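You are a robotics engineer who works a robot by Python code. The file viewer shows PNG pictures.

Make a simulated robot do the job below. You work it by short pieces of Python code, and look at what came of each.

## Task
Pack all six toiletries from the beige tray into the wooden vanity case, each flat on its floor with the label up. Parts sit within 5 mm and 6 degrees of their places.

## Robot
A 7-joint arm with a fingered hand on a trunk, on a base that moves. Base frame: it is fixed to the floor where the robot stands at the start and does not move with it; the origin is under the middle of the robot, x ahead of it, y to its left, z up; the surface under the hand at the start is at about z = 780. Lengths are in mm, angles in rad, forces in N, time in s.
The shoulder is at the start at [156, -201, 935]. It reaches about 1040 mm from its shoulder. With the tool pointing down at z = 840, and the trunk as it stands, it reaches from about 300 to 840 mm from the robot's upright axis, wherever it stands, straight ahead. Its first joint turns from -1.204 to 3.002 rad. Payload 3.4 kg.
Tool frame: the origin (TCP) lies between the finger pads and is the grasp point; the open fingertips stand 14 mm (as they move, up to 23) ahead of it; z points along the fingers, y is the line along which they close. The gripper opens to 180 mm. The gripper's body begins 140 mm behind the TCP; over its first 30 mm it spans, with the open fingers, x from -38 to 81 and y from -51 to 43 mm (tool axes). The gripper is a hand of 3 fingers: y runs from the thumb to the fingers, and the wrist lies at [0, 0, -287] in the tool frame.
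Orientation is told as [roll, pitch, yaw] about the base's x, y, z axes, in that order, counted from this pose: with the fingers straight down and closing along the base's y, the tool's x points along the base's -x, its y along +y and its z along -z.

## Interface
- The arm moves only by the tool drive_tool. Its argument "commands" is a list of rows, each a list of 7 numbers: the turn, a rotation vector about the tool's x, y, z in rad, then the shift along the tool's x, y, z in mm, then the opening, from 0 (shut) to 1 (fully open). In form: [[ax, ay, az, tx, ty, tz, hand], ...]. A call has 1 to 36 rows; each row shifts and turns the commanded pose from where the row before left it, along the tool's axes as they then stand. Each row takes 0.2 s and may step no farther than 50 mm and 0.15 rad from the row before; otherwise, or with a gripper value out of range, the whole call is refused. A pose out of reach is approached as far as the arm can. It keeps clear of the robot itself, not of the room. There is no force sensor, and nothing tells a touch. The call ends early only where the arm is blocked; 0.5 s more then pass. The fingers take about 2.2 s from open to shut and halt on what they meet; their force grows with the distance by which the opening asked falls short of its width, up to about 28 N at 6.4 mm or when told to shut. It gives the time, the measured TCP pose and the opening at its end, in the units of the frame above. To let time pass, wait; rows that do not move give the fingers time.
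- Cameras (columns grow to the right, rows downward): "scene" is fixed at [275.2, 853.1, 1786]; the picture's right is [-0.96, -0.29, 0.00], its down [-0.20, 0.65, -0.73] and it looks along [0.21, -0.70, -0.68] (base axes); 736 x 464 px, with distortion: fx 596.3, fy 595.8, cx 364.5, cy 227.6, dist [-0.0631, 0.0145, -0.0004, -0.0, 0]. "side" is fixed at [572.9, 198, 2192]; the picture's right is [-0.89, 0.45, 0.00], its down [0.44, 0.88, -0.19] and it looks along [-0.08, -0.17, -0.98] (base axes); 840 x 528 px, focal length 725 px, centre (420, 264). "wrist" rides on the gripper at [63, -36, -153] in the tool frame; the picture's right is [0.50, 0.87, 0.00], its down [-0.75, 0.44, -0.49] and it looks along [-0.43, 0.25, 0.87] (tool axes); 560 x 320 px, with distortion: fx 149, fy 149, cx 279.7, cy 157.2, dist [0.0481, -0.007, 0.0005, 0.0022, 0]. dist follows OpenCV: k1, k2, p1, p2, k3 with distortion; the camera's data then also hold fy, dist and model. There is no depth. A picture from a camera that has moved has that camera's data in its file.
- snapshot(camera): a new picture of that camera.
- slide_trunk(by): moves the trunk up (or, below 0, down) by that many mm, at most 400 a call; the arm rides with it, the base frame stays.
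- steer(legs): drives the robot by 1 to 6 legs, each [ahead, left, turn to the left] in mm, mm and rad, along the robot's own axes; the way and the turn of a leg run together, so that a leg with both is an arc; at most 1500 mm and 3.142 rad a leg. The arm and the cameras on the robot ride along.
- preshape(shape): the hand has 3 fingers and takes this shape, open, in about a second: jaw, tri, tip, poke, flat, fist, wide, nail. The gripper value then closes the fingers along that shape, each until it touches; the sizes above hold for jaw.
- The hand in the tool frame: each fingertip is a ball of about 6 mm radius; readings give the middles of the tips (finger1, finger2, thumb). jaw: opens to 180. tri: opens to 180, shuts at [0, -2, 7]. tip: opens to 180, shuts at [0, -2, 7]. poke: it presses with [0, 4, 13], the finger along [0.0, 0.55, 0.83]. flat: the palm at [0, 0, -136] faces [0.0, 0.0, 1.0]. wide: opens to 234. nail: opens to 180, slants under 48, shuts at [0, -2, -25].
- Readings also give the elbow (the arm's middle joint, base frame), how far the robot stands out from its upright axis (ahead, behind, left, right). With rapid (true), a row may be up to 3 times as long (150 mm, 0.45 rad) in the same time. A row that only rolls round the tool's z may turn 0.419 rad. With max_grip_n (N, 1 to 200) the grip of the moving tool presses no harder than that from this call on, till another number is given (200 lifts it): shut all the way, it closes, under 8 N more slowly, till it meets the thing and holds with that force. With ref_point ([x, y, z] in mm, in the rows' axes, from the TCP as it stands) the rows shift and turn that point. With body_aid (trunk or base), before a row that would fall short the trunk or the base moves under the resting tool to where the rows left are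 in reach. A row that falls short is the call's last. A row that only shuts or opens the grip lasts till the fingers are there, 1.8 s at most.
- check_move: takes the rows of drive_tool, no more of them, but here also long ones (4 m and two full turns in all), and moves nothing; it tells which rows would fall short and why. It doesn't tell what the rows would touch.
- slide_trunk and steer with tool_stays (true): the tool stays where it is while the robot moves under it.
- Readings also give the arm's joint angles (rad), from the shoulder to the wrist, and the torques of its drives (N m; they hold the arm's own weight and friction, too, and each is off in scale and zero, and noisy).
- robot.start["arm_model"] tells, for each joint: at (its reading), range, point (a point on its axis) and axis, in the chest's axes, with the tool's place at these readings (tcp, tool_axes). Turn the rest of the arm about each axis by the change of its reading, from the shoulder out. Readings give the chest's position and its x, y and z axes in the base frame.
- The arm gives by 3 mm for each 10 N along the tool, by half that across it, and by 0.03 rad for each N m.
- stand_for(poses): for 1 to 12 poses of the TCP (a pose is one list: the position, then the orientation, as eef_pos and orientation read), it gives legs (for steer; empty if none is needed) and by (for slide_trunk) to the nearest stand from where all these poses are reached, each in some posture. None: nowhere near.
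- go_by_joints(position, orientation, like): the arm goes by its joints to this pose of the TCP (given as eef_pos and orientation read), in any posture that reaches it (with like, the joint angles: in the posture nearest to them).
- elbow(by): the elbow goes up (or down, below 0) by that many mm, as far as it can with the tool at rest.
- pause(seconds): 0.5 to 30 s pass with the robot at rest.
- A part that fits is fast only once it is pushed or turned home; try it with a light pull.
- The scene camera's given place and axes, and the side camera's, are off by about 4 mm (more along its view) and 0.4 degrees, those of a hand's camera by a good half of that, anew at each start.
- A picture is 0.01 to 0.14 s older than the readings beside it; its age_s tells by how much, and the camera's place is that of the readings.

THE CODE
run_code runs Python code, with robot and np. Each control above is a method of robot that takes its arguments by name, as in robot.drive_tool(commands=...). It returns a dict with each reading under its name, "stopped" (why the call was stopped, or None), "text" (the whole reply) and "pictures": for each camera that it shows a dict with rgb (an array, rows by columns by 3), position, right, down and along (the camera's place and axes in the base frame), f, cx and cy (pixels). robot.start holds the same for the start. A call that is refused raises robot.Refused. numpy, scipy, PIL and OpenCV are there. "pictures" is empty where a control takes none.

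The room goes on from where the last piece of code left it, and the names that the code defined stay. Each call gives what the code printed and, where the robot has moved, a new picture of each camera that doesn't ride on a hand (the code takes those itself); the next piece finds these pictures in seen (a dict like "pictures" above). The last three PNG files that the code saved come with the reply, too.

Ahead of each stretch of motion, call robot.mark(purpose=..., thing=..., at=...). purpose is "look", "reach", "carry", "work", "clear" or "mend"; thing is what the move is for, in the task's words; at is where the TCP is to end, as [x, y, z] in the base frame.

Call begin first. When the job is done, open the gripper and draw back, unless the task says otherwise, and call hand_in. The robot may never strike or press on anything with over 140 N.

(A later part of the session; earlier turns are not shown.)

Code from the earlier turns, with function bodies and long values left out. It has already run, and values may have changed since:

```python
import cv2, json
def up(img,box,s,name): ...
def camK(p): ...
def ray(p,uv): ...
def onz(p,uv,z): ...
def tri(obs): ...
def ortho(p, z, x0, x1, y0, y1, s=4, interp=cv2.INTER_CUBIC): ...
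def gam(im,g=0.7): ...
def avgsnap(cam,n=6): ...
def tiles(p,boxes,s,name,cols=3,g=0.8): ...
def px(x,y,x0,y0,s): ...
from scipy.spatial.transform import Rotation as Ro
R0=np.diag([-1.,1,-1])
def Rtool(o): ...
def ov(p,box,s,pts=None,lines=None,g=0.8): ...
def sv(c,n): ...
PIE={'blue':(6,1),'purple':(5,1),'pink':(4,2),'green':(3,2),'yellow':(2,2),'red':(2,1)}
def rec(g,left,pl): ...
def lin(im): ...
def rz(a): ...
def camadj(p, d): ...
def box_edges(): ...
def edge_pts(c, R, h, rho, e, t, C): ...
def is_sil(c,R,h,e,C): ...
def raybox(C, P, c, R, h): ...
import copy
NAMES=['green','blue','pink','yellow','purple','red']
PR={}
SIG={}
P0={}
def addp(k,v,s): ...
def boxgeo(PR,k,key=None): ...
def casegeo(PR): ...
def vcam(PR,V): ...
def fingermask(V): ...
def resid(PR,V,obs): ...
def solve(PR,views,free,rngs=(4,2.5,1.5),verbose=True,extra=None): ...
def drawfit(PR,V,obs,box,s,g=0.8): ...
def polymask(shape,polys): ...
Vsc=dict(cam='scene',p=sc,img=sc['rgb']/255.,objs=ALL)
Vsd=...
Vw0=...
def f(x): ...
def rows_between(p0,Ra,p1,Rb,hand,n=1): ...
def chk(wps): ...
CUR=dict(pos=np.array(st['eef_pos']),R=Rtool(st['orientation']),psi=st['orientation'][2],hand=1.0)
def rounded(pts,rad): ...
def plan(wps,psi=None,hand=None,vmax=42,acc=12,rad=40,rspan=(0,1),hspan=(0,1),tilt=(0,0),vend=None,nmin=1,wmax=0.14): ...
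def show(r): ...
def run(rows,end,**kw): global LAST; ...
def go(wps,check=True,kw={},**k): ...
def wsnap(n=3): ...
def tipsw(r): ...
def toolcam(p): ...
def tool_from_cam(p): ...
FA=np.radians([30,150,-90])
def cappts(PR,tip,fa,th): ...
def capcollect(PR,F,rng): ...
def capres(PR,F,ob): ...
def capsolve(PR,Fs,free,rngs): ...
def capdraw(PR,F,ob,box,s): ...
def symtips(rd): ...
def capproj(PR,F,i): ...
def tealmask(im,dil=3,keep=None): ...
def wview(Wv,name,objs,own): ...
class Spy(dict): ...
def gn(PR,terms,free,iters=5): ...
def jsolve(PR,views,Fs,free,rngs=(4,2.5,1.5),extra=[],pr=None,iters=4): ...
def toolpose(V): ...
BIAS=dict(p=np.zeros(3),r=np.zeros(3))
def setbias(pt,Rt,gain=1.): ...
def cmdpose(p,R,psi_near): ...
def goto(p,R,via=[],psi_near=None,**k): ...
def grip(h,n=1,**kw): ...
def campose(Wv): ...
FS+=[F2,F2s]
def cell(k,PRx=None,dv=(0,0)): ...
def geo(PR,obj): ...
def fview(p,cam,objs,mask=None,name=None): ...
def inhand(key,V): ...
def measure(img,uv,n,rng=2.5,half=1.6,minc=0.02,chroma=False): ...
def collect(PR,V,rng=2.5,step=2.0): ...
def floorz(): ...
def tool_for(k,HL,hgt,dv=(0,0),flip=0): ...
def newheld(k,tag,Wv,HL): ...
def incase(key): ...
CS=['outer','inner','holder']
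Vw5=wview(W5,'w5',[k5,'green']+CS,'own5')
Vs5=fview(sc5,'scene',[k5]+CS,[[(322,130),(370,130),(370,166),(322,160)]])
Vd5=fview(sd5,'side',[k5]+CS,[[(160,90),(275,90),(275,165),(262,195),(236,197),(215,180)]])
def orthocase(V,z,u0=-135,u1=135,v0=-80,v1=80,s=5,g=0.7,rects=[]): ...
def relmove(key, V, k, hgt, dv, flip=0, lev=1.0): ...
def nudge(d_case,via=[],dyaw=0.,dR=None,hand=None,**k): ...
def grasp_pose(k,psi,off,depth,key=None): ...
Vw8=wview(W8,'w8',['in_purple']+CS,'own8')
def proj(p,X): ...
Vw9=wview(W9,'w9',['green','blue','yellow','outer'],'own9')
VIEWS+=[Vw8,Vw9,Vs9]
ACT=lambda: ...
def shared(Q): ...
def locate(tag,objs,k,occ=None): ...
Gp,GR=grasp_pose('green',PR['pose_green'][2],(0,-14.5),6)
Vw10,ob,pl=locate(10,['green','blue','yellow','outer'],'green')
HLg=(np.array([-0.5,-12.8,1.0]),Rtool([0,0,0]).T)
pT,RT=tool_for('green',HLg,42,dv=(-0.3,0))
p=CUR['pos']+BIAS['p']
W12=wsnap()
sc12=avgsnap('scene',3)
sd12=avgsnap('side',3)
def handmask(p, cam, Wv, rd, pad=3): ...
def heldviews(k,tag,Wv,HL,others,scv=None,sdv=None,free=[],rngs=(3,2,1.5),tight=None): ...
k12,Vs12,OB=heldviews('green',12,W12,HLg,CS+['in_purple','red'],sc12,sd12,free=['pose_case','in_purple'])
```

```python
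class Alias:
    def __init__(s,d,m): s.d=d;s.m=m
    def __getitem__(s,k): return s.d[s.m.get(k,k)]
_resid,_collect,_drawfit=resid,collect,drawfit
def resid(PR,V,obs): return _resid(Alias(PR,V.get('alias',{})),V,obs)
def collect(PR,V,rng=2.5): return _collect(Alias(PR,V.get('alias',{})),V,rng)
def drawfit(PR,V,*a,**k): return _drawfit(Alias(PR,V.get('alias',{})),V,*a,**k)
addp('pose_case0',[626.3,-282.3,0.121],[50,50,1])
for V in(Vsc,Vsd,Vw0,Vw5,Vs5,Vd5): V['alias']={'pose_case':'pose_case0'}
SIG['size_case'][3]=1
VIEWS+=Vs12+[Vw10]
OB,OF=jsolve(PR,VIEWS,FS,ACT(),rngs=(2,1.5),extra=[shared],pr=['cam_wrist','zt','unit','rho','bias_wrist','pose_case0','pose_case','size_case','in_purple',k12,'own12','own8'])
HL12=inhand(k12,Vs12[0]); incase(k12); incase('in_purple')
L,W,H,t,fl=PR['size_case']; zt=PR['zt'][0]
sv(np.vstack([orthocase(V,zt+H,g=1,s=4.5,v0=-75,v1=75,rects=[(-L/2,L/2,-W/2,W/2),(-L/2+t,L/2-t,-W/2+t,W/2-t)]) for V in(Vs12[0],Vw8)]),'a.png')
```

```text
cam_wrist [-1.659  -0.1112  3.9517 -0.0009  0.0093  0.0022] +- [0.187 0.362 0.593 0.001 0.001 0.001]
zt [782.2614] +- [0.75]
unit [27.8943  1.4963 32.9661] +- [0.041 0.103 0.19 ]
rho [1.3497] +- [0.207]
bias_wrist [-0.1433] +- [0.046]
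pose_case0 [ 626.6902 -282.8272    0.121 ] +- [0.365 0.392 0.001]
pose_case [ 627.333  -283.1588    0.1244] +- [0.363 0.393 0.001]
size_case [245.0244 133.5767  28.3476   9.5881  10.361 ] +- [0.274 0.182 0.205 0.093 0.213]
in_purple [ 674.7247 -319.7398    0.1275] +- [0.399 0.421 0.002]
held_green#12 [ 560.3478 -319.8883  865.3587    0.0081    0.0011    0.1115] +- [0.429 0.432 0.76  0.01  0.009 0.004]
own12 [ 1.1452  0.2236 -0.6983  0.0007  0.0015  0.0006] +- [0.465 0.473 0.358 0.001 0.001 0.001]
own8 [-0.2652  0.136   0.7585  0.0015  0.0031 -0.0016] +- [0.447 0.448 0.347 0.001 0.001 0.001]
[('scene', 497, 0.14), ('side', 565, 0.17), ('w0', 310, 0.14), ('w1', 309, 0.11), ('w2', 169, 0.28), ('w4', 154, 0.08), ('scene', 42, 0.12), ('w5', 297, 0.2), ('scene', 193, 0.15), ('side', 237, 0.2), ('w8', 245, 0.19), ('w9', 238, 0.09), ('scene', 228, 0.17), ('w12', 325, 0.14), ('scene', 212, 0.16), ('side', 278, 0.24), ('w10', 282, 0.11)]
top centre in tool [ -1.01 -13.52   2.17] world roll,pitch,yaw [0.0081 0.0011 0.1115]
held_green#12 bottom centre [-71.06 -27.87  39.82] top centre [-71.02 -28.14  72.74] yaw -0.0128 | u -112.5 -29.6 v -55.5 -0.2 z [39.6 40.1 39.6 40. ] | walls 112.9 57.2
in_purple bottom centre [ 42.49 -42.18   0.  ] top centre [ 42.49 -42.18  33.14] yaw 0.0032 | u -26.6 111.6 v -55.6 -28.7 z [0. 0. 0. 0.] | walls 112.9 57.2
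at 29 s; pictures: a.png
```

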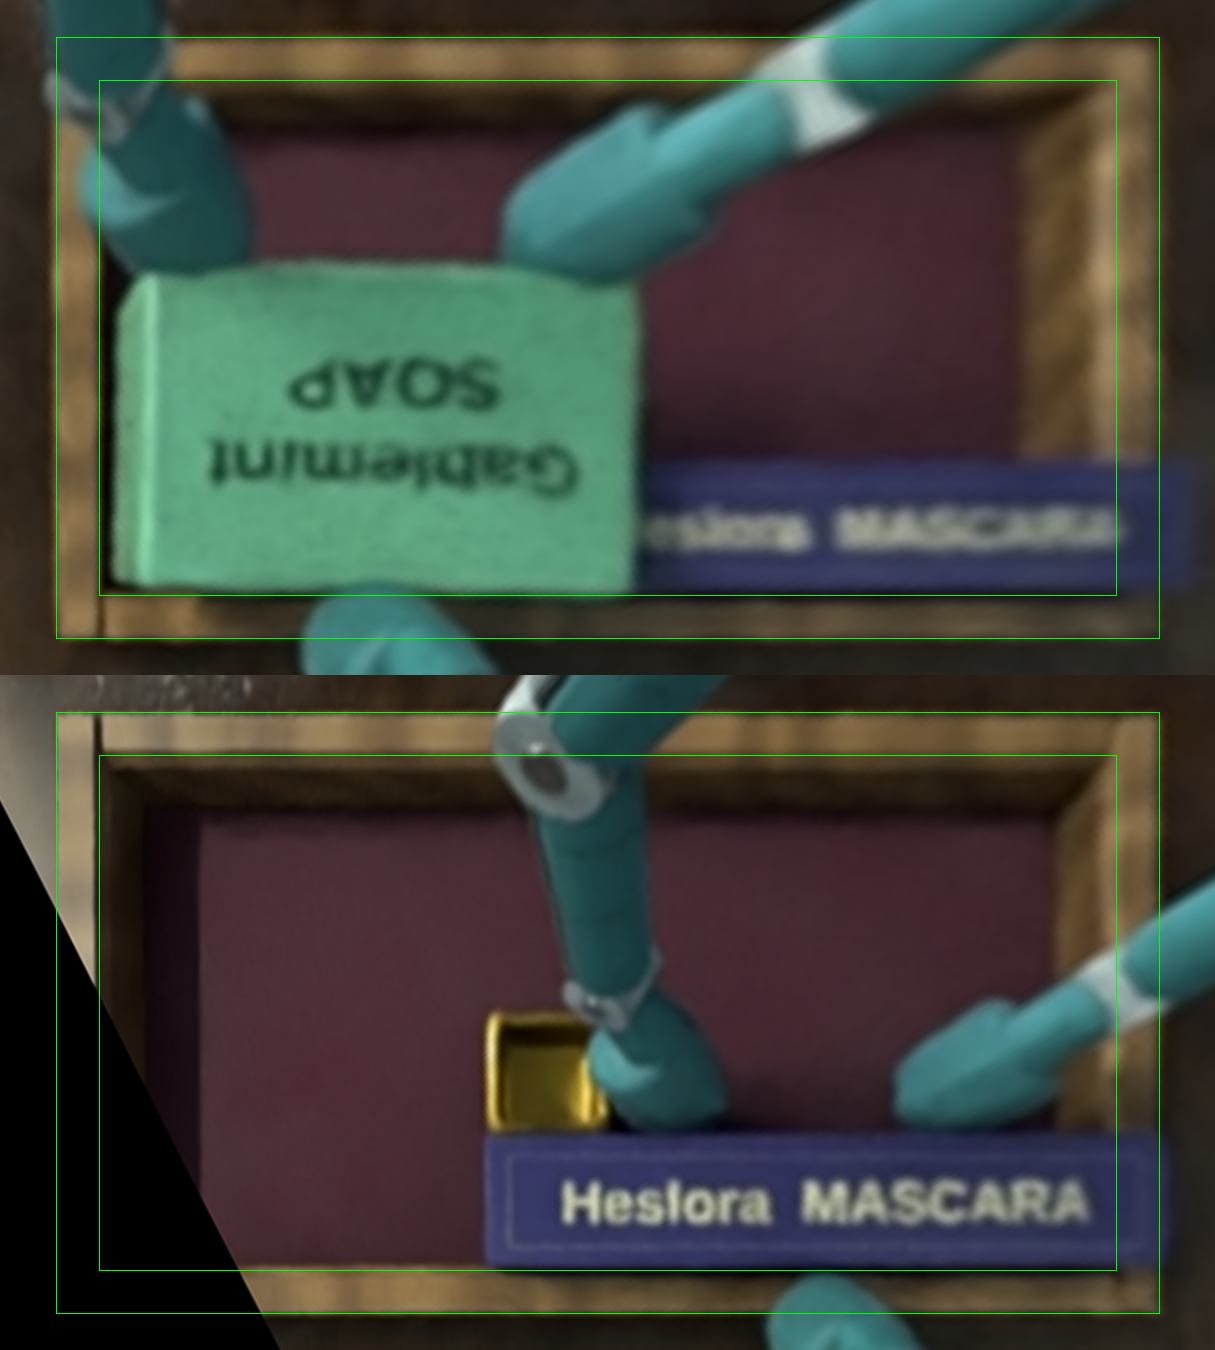

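```python
Rc=rz(PR['pose_case'][2])
pT,RT=relmove(k12,Vs12[0],'green',23.5,(-0.1,0),lev=0.5)
r=goto(pT,RT,via=[pT+[0,0,8]],vmax=7,acc=4,vend=3,rad=4,rspan=(0,0.7))
W13=wsnap(); campose(W13); sc13=avgsnap('scene',3); sd13=avgsnap('side',3)
k13,Vs13,OB=heldviews('green',13,W13,HL12,CS+['in_purple','red'],sc13,sd13)
HL13=inhand(k13,Vs13[0]); incase(k13)
sv(drawfit(PR,Vs13[0],OB[0],(190,50,400,240),6),'c.png')
```

```text
bias [-3.55  0.09  0.11] [ 0.0039  0.0054 -0.0063]
4 rows
t 29.9 stopped None pos [560.0, -307.7, 852.3] ori [0.0, 0.001, 0.129] gap 65.7 tips [[28.2, 18.1, 6.2], [-26.9, 17.9, 6.0], [-0.4, -43.8, 7.1]]
  err [-2.3 -1.4  1.2] [ 0.0039  0.004  -0.0045] q [2.642, 1.15, -1.758, 1.801, -1.258, 1.862, 2.115] elbow [313.9, -539.1, 1032.4] chest [143.7, -5.2, 942.3] base [-0.8, 0.0, -0.001]
cam-derived [ 558.6 -307.   852.5] [0.0007 0.0003 0.1282] minus cmd [-3.8 -0.7  1.4] [ 0.0046  0.0034 -0.0052]
held_green#13 [ 561.2914 -320.0201  850.0176    0.0084    0.0008    0.1267] +- [0.24  0.162 0.217 0.009 0.009 0.004]
own13 [0.1119 0.2237 0.2511 0.0002 0.0012 0.0003] +- [0.311 0.369 0.172 0.001 0.001 0.001]
[('w13', 320, 0.12), ('scene', 210, 0.17), ('side', 276, 0.24)]
top centre in tool [ -0.94 -13.69   2.35] world roll,pitch,yaw [0.0084 0.0008 0.1267]
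held_green#13 bottom centre [-70.13 -28.11  24.48] top centre [-70.1  -28.39  57.4 ] yaw 0.0024 | u -111.3 -29.0 v -55.4 -0.9 z [24.3 24.7 24.2 24.7] | walls 112.9 57.2
at 30 s; pictures: scene, side, c.png
```

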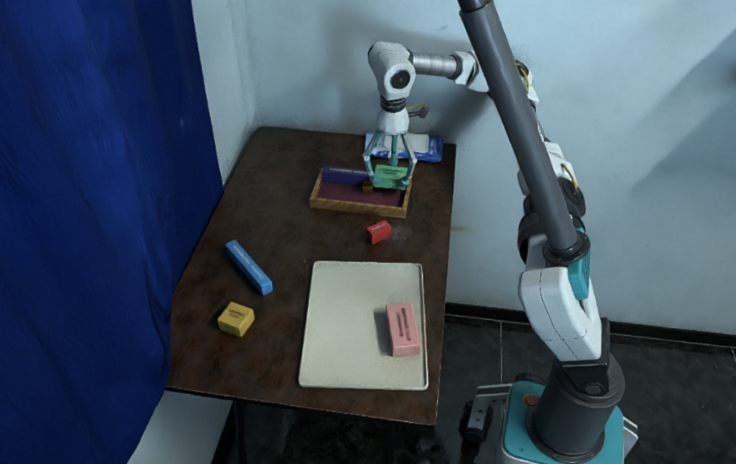

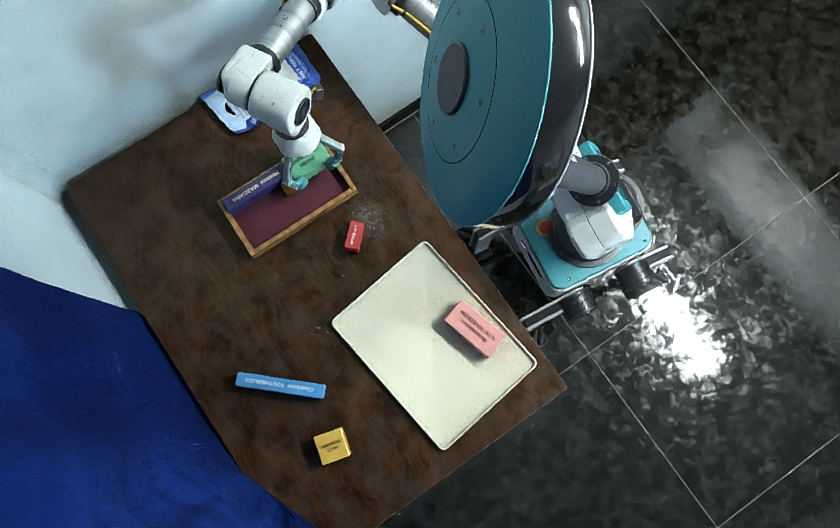

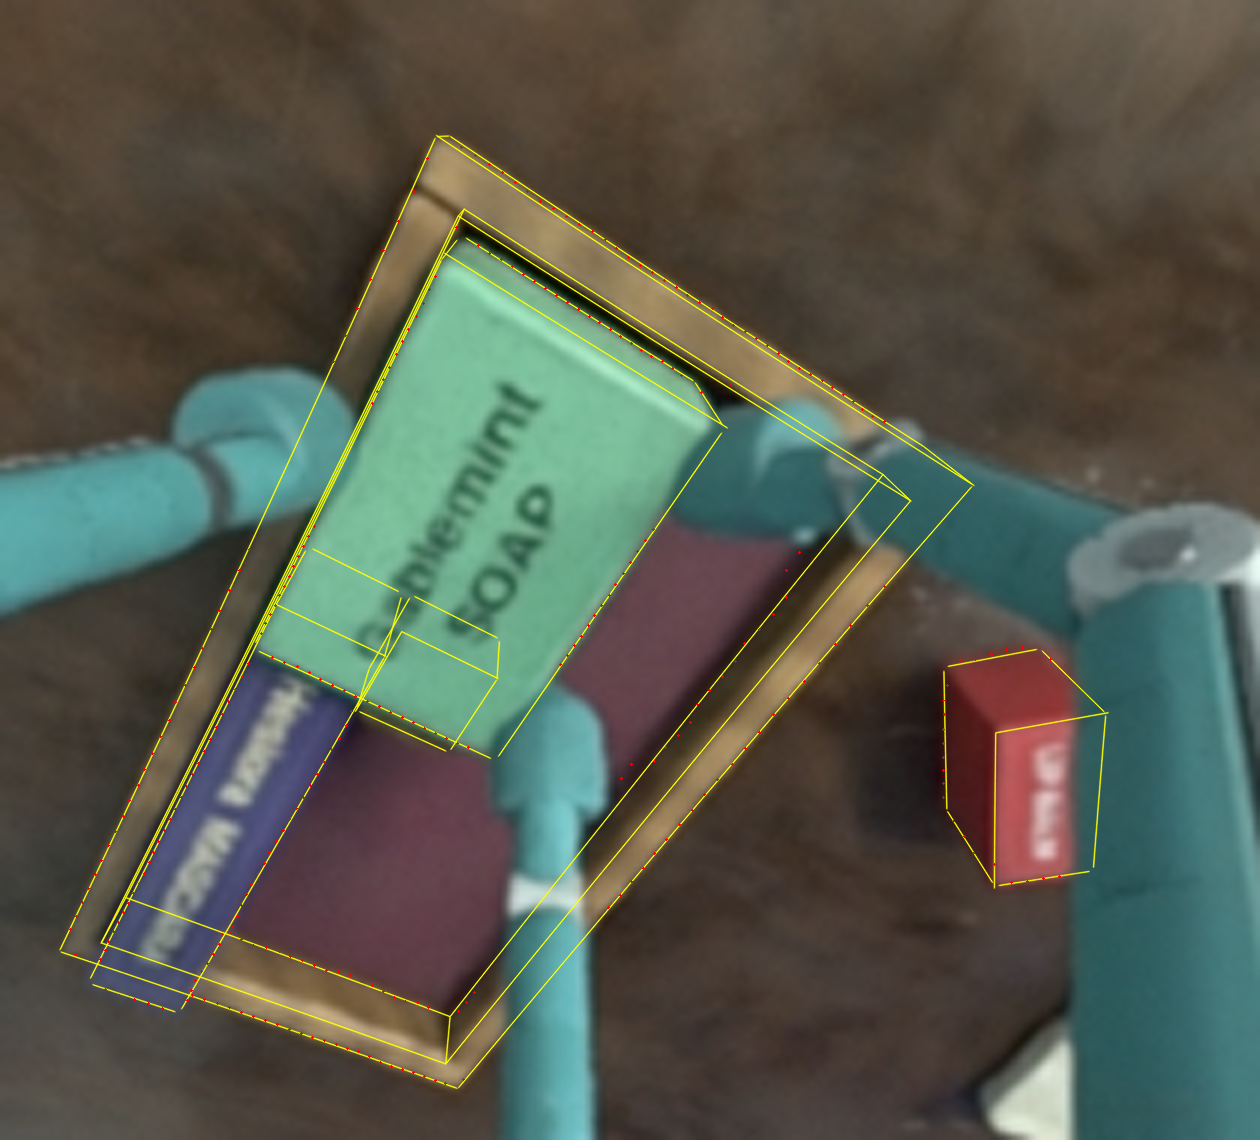

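```python
r=nudge([-0.3,-1.0,-23.4],via=[[0,0,-10]],dyaw=-0.001,vmax=7,acc=4,vend=2.5,rad=5)
W14=wsnap(); campose(W14); sc14=avgsnap('scene',3); sd14=avgsnap('side',3)
k14,Vs14,OB=heldviews('green',14,W14,HL13,CS+['in_purple','red'],sc14,sd14)
HL14=inhand(k14,Vs14[0]); B,T=incase(k14)
sv(drawfit(PR,Vs14[0],OB[0],(190,50,400,240),6),'c.png')
```

```text
6 rows
t 31.6 stopped None pos [559.8, -307.2, 829.3] ori [0.0, 0.001, 0.129] gap 65.7 tips [[28.2, 18.1, 6.2], [-26.9, 17.9, 6.0], [-0.4, -43.8, 7.1]]
  err [-2.4  0.1  1.6] [ 0.0039  0.004  -0.0035] q [2.59, 1.173, -1.772, 1.833, -1.292, 1.813, 2.115] elbow [306.1, -541.6, 1026.4] chest [140.2, -5.1, 947.8] base [-0.8, 0.0, -0.001]
cam-derived [ 559.1 -308.4  829.1] [-0.001   0.001   0.1281] minus cmd [-3.1 -1.   1.4] [ 0.0029  0.0039 -0.0044]
held_green#14 [ 561.4986 -320.5346  826.4911    0.0136    0.0229    0.1259] +- [0.312 0.161 0.27  0.01  0.01  0.004]
own14 [ 1.32   -0.1217  0.2237  0.0003  0.0017 -0.0002] +- [0.299 0.355 0.184 0.001 0.001 0.001]
[('w14', 307, 0.15), ('scene', 202, 0.18), ('side', 274, 0.23)]
top centre in tool [ -1.66 -13.73   2.33] world roll,pitch,yaw [0.0136 0.0229 0.1259]
held_green#14 bottom centre [-70.72 -28.47   0.96] top centre [-69.96 -28.92  33.87] yaw 0.0015 | u -111.8 -29.6 v -55.7 -1.3 z [ 1.5  2.3 -0.3  0.4] | walls 112.9 57.2
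at 32 s; pictures: scene, side, c.png
```

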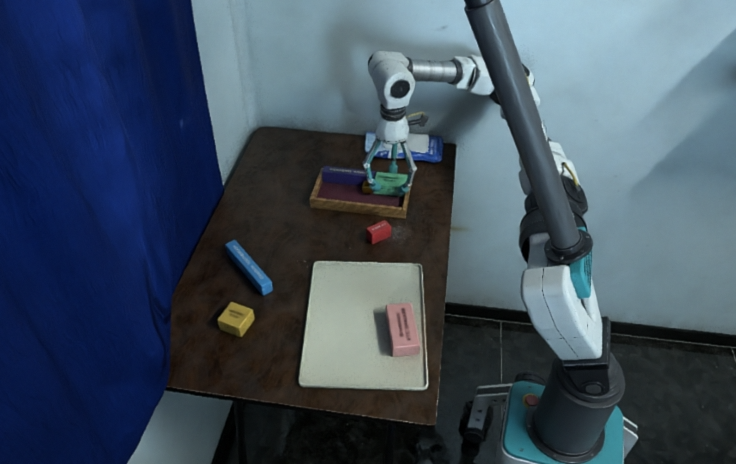

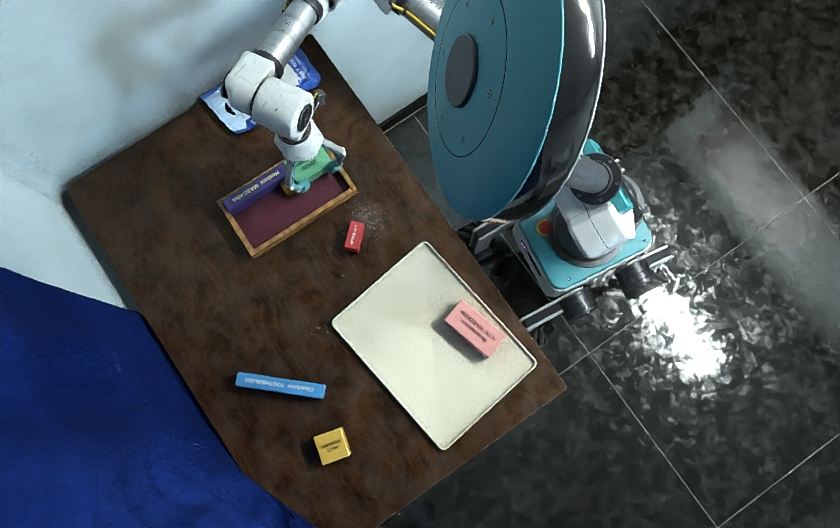

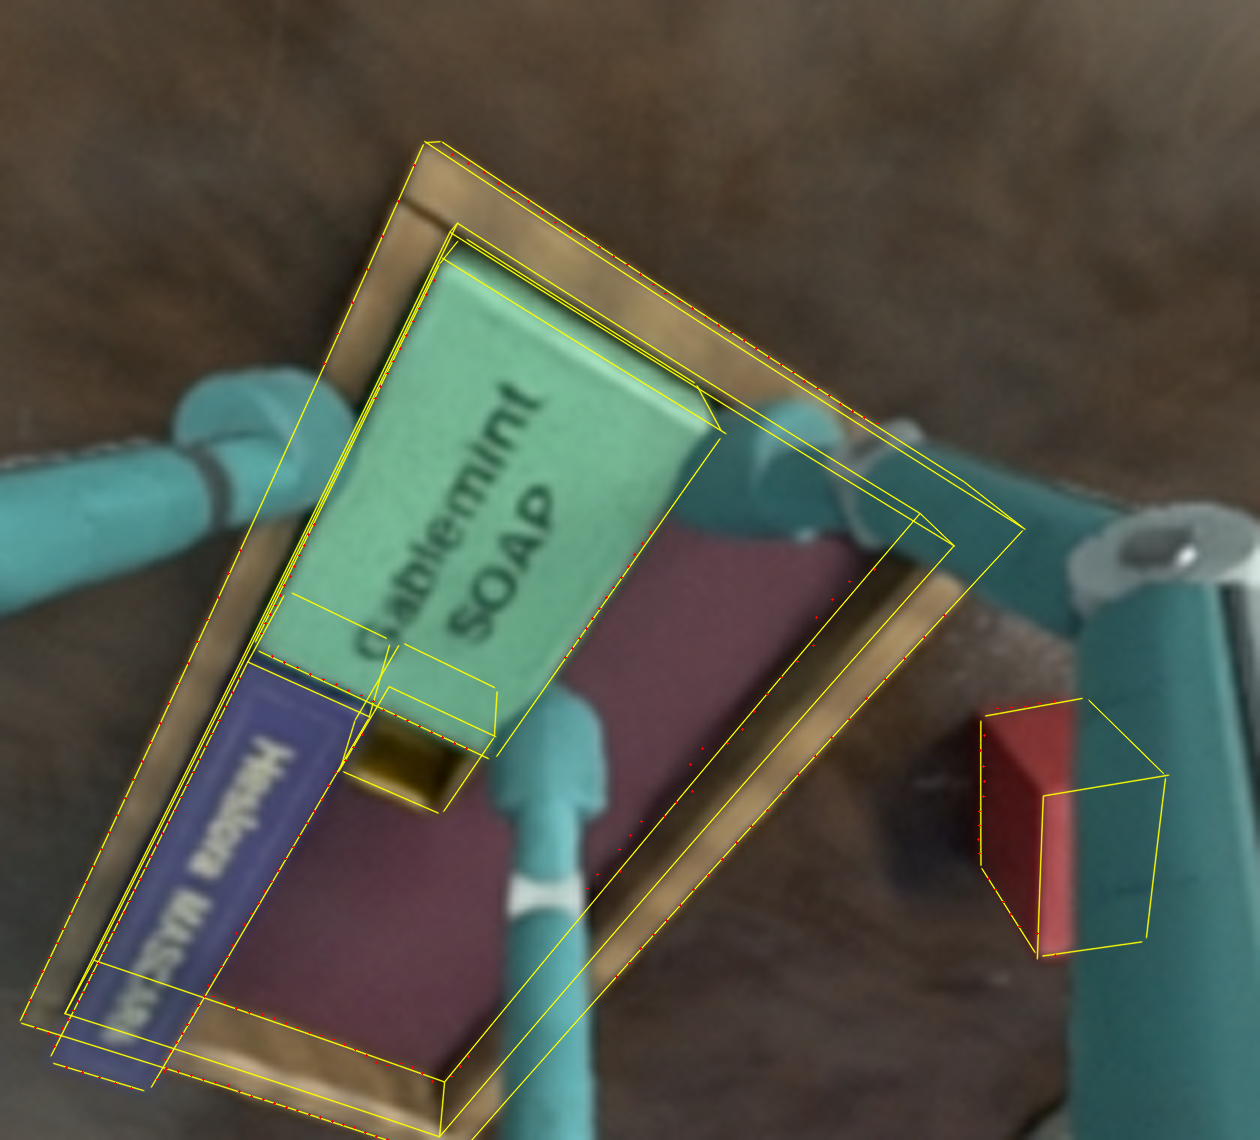

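```python
setbias(*toolpose(Vs14[0])); p=CUR['pos']+BIAS['p']
robot.mark(purpose='clear',thing='soap',at=[float(p[0]),float(p[1]),float(p[2]+40)])
r=grip(0.46)
W15=wsnap()
c=cell('green'); addp('in_green',[c[0],c[1],PR['pose_case'][2]],[5,5,.1])
Vw15=wview(W15,'w15',['in_purple','in_green','red']+CS,'own15'); Vw15['skip']=['holder']
OB,_=jsolve(PR,[Vw15],[],['in_green','own15'],rngs=(3,2,1.5)); incase('in_green')
sv(drawfit(PR,Vw15,OB[0],(190,50,400,240),5),'b.png')
psi=PR['pose_yellow'][2]+np.pi
Gp,GR=grasp_pose('yellow',psi,(0,10),5.5); print(Gp)
BIAS['p']=np.array([-2.,0.3,1.4]);BIAS['r']=np.array([0.002,0.003,0]); p=CUR['pos']+BIAS['p']
pc,e=cmdpose(Gp+[0,0,32],GR,psi)
rows,end=plan([p+[0,0,55]-BIAS['p'],Gp+[-22,-45,58]-BIAS['p'],pc],psi=e[2],tilt=(e[0],e[1]),rad=[30,45],hand=0.46,rspan=(0.05,0.97),vmax=40,acc=9,vend=7,wmax=0.148)
print(len(rows),robot.check_move(commands=rows[:36])['text'])
```

```text
bias [-4.07  0.21  1.12] [ 0.0038  0.005  -0.0034]
t 33.1 stopped None pos [559.8, -307.3, 829.4] ori [-0.002, 0.001, 0.129] gap 83.4 tips [[42.2, 24.1, 7.9], [-41.5, 24.2, 7.0], [0.3, -47.0, 7.4]]
  err [-2.4  0.   1.7] [ 0.0019  0.0037 -0.0035] q [2.59, 1.173, -1.772, 1.833, -1.292, 1.815, 2.115] elbow [306.1, -541.6, 1026.4] chest [140.1, -5.0, 947.9] base [-0.8, 0.0, -0.001]
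in_green [ 561.4038 -320.5938    0.1278] +- [0.217 0.132 0.004]
own15 [1.459  0.0878 0.5542 0.0008 0.0008 0.0004] +- [0.288 0.328 0.165 0.001 0.001 0.001]
[('w15', 337, 0.12)]
in_green bottom centre [-70.06 -28.97   0.  ] top centre [-70.06 -28.97  32.92] yaw 0.0035 | u -111.2 -28.9 v -56.3 -1.7 z [0. 0. 0. 0.] | walls 112.9 57.2
[755.75522148 203.81490459 816.75520598]
29 would fall short: row 28 (row 28: joint 2 at its end (1 is at the shoulder); short by 12.0 mm and 0.0 rad; another posture of the arm reaches the last pose; with body_aid the robot looks for a place from which the rows are in reach)
fingertips at the last pose, as now bent (base frame): [[795.0, 175.0, 842.0], [713.0, 185.0, 841.0], [762.0, 251.0, 842.0]]
at 33 s; pictures: scene, side, b.png
```

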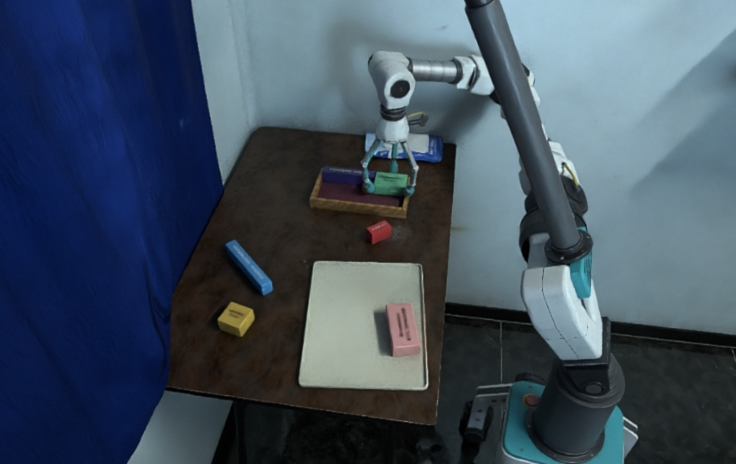

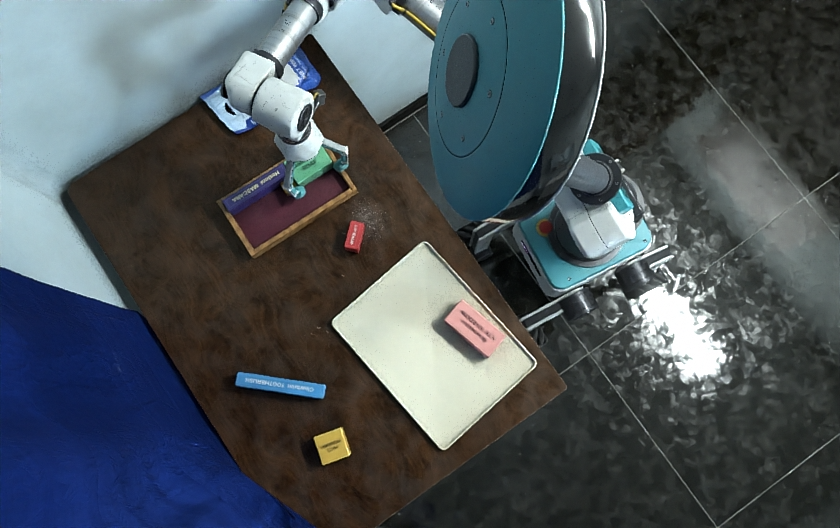

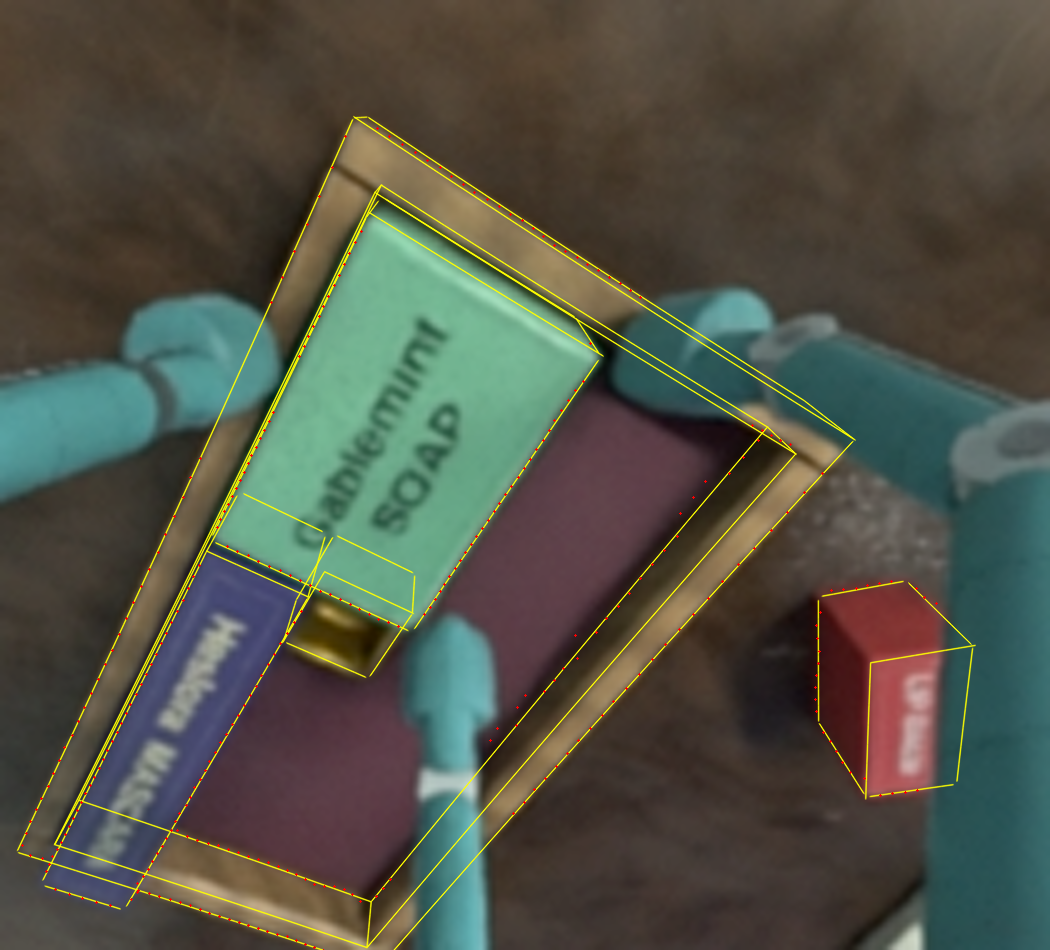

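```python
def chkseq(wps):
    p,R,ps=CUR['pos'].copy(),CUR['R'].copy(),CUR['psi'];rows=[]
    for w in wps:
        n=max(1,int(np.ceil(abs(w[3]-ps)/1.2)))
        for i in range(n):
            q=p+(np.array(w[:3])-p)/(n-i); a=ps+(w[3]-ps)/(n-i); R2=Rtool([0,0,a]); rows+=rows_between(p,R,q,R2,0.45); p,R,ps=q,R2,a
    return robot.check_move(commands=rows)['text'].split('\n')[0]
p=CUR['pos']
for psi in(-0.116,-0.116+np.pi):
    Gp,GR=grasp_pose('yellow',psi,(0,10),5.5); Gp=Gp-BIAS['p']
    for ex in(0,5,10):
      for h in(32,22):
        g=Gp+np.array([.83,.56,0])*ex
        print(round(psi,2),ex,h,g.round(),chkseq([[*(p+[0,0,55]),.13],[*(g+[-22,-45,58]),psi],[*(g+[0,0,h]),psi],[*g,psi]]))
```

```text
-0.12 0 32 [755. 184. 815.] every row is in reach
-0.12 0 22 [755. 184. 815.] every row is in reach
-0.12 5 32 [760. 186. 815.] every row is in reach
-0.12 5 22 [760. 186. 815.] every row is in reach
-0.12 10 32 [764. 189. 815.] would fall short: row 3 (row 3: joint 2 at its end (1 is at the shoulder); short by 10.0 mm and 0.0 rad; another posture of the arm reaches the last pose; with body_aid the robot looks for a place from which the rows are in reach)
-0.12 10 22 [764. 189. 815.] would fall short: row 3 (row 3: joint 2 at its end (1 is at the shoulder); short by 7.0 mm and 0.0 rad; another posture of the arm reaches the last pose; with body_aid the robot looks for a place from which the rows are in reach)
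3.03 0 32 [758. 204. 815.] would fall short: row 5 (row 5: joint 2 at its end (1 is at the shoulder); short by 17.0 mm and 0.0 rad; another posture of the arm reaches the last pose; with body_aid the robot looks for a place from which the rows are in reach)
3.03 0 22 [758. 204. 815.] would fall short: row 5 (row 5: joint 2 at its end (1 is at the shoulder); short by 16.0 mm and 0.0 rad; another posture of the arm reaches the last pose; with body_aid the robot looks for a place from which the rows are in reach)
3.03 5 32 [762. 206. 815.] would fall short: row 5, 6 (row 5: joint 2 at its end (1 is at the shoulder); short by 25.0 mm and 0.0 rad; another posture of the arm reaches the last pose; with body_aid the robot looks for a place from which the rows are in reach)
3.03 5 22 [762. 206. 815.] would fall short: row 5, 6 (row 5: joint 2 at its end (1 is at the shoulder); short by 25.0 mm and 0.0 rad; another posture of the arm reaches the last pose; with body_aid the robot looks for a place from which the rows are in reach)
3.03 10 32 [766. 209. 815.] would fall short: row 5, 6 (row 5: joint 2 at its end (1 is at the shoulder); short by 35.0 mm and 0.0 rad; the last pose is in reach with the trunk moved by -50.0 mm; with body_aid the robot looks for a place from which the rows are in reach)
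3.03 10 22 [766. 209. 815.] would fall short: row 5, 6 (row 5: joint 2 at its end (1 is at the shoulder); short by 35.0 mm and 0.0 rad; the last pose is in reach with the trunk moved by -50.0 mm; with body_aid the robot looks for a place from which the rows are in reach)
at 33 s; pictures: scene, side
```

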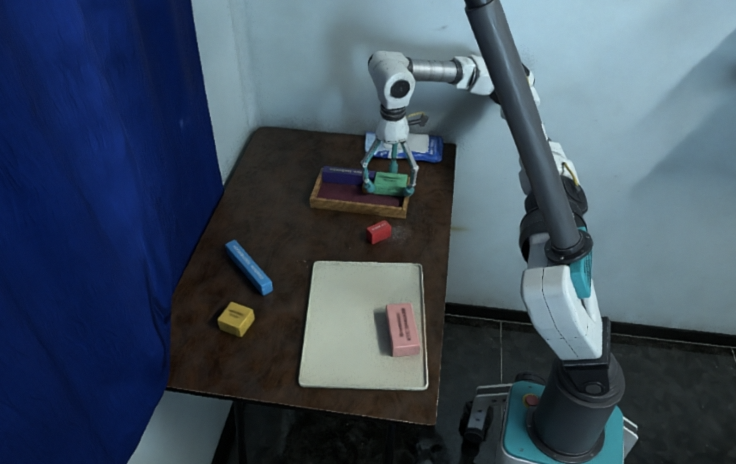

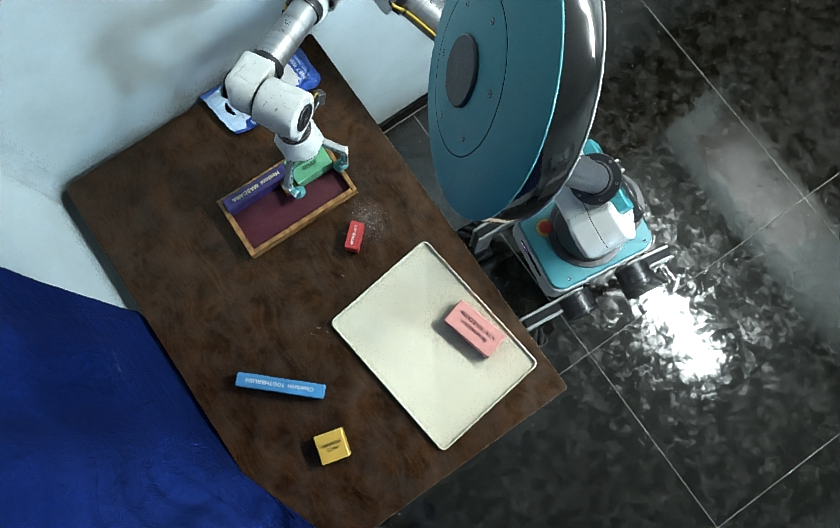

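```python
psi=PR['pose_yellow'][2]
Gp,GR=grasp_pose('yellow',psi,(0,10),5.5); print(Gp)
robot.mark(purpose='reach',thing='yellow box',at=[float(a) for a in Gp])
p=CUR['pos']+BIAS['p']
r=goto(Gp+[0,0,28],GR,via=[p+[0,0,56],Gp+[-22,-45,56]],rad=[30,45],hand=0.46,rspan=(0.1,0.85),vmax=42,acc=9,vend=6)
Vw16,ob,pl=locate(16,['yellow','blue'],'yellow')
sv(drawfit(PR,Vw16,ob,(100,0,400,220),4),'c.png')
```

```text
[753.40908895 183.95298972 816.75520598]
20 rows
t 38.3 stopped None pos [754.0, 184.4, 844.7] ori [-0.005, -0.001, -0.12] gap 82.9 tips [[42.2, 24.1, 7.9], [-41.5, 24.2, 7.0], [0.3, -47.0, 7.4]]
  err [-1.4  0.7  1.3] [-0.0031  0.0026 -0.0024] q [2.402, -0.325, -1.861, 0.311, -1.094, 1.77, 2.325] elbow [489.8, -48.6, 1052.5] chest [144.0, 0.1, 944.0] base [-0.8, 0.0, -0.001]
own16 [-1.1231 -0.6233 -0.0224  0.0004 -0.0013 -0.0012] +- [0.3   0.372 0.232 0.002 0.001 0.001]
[('w16', 126, 0.14)]
hand [753.  183.1 844.8] [-0.0061 -0.002  -0.1207] yellow top centre in tool [-0.17 11.07 29.5 ]
at 38 s; pictures: scene, side, c.png
```

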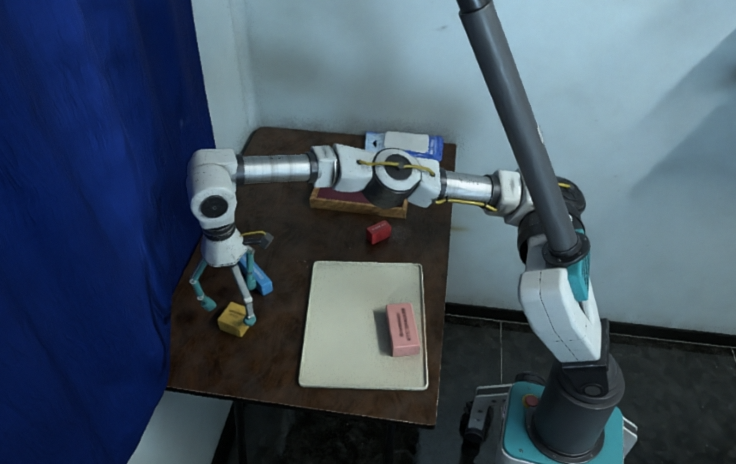

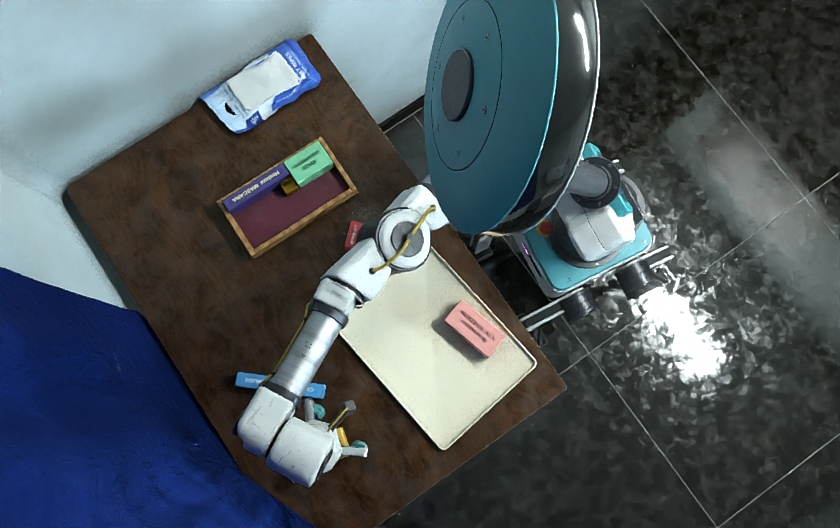

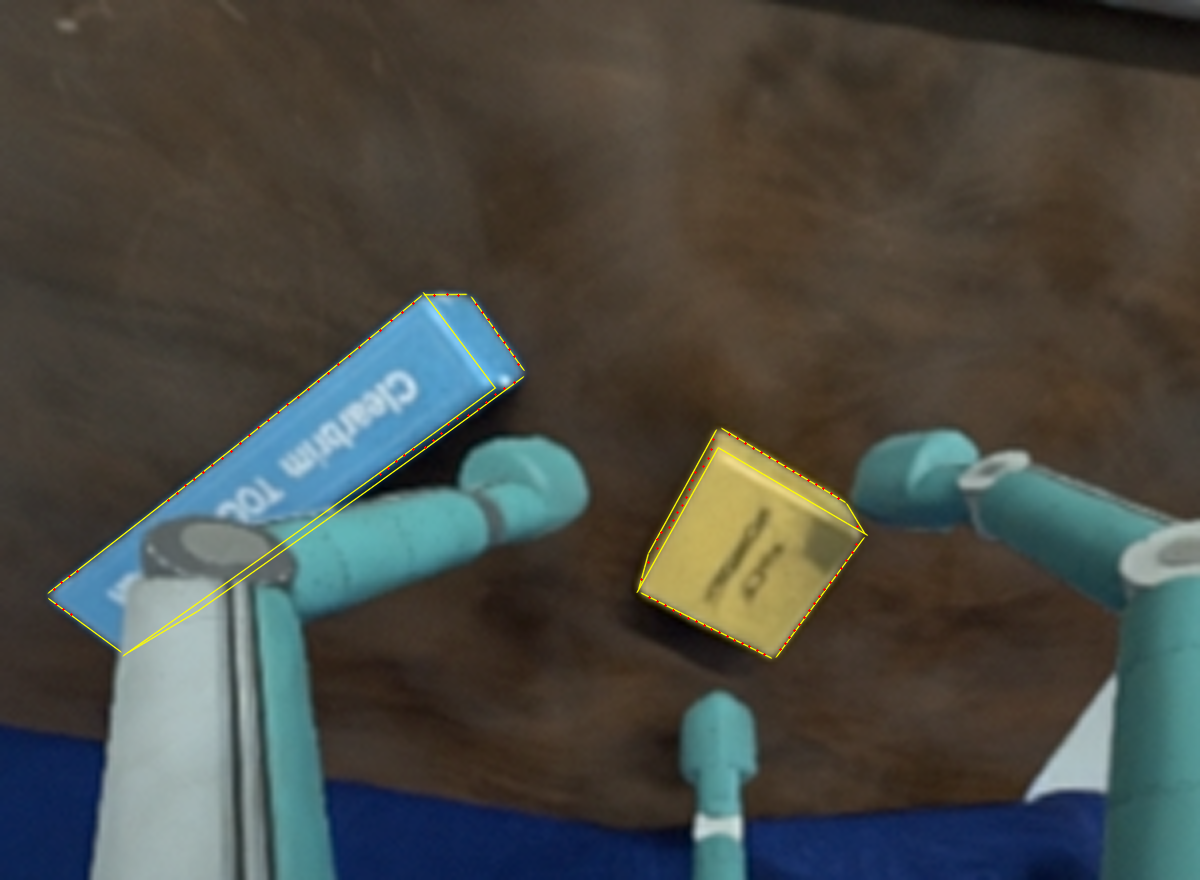

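```python
setbias(*toolpose(Vw16))
Gp,GR=grasp_pose('yellow',PR['pose_yellow'][2],(0,10),6)
r=goto(Gp,GR,vmax=12,acc=6,vend=4)
Vw17,ob,pl=locate(17,['yellow','blue'],'yellow')
sv(drawfit(PR,Vw17,ob,(180,40,400,220),5),'b.png')
if abs(pl[0])<2 and abs(pl[1]-10)<2.5 and abs(pl[2]-1)<1.5:
    r=grip(0.12,max_grip_n=12)
    W18=wsnap(); up(gam(W18['rgb'],.8),(180,40,400,220),5,'c.png')
```

```text
bias [-2.37 -0.55  1.47] [-0.0043  0.0018 -0.0032]
5 rows
t 39.8 stopped None pos [754.0, 185.4, 816.0] ori [0.003, 0.004, -0.119] gap 82.9 tips [[42.2, 24.1, 7.9], [-41.5, 24.2, 7.0], [0.3, -47.0, 7.4]]
  err [-1.8  0.9  1.2] [-0.0008  0.0054 -0.0046] q [2.375, -0.274, -1.852, 0.428, -1.107, 1.707, 2.379] elbow [499.8, -66.4, 1048.8] chest [144.0, 0.1, 944.0] base [-0.8, 0.0, -0.001]
own17 [-0.7376  0.6492 -0.7869 -0.0003 -0.0002 -0.0017] +- [0.235 0.329 0.188 0.002 0.001 0.001]
[('w17', 150, 0.16)]
hand [751.8 184.1 817.7] [ 0.0028  0.0036 -0.1189] yellow top centre in tool [-1.59 10.02  2.44]
t 41.2 stopped None pos [754.2, 185.2, 815.5] ori [0.005, 0.002, -0.121] gap 49.2 tips [[31.2, 16.2, 6.6], [-31.3, 15.9, 6.9], [-0.3, -23.5, 5.8]]
  err [-1.6  0.7  0.7] [ 0.0009  0.0032 -0.0066] q [2.375, -0.272, -1.85, 0.431, -1.107, 1.703, 2.381] elbow [498.9, -70.1, 1045.1] chest [144.0, 0.1, 944.0] base [-0.8, 0.0, -0.001]
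at 41 s; pictures: scene, side, b.png, c.png
```

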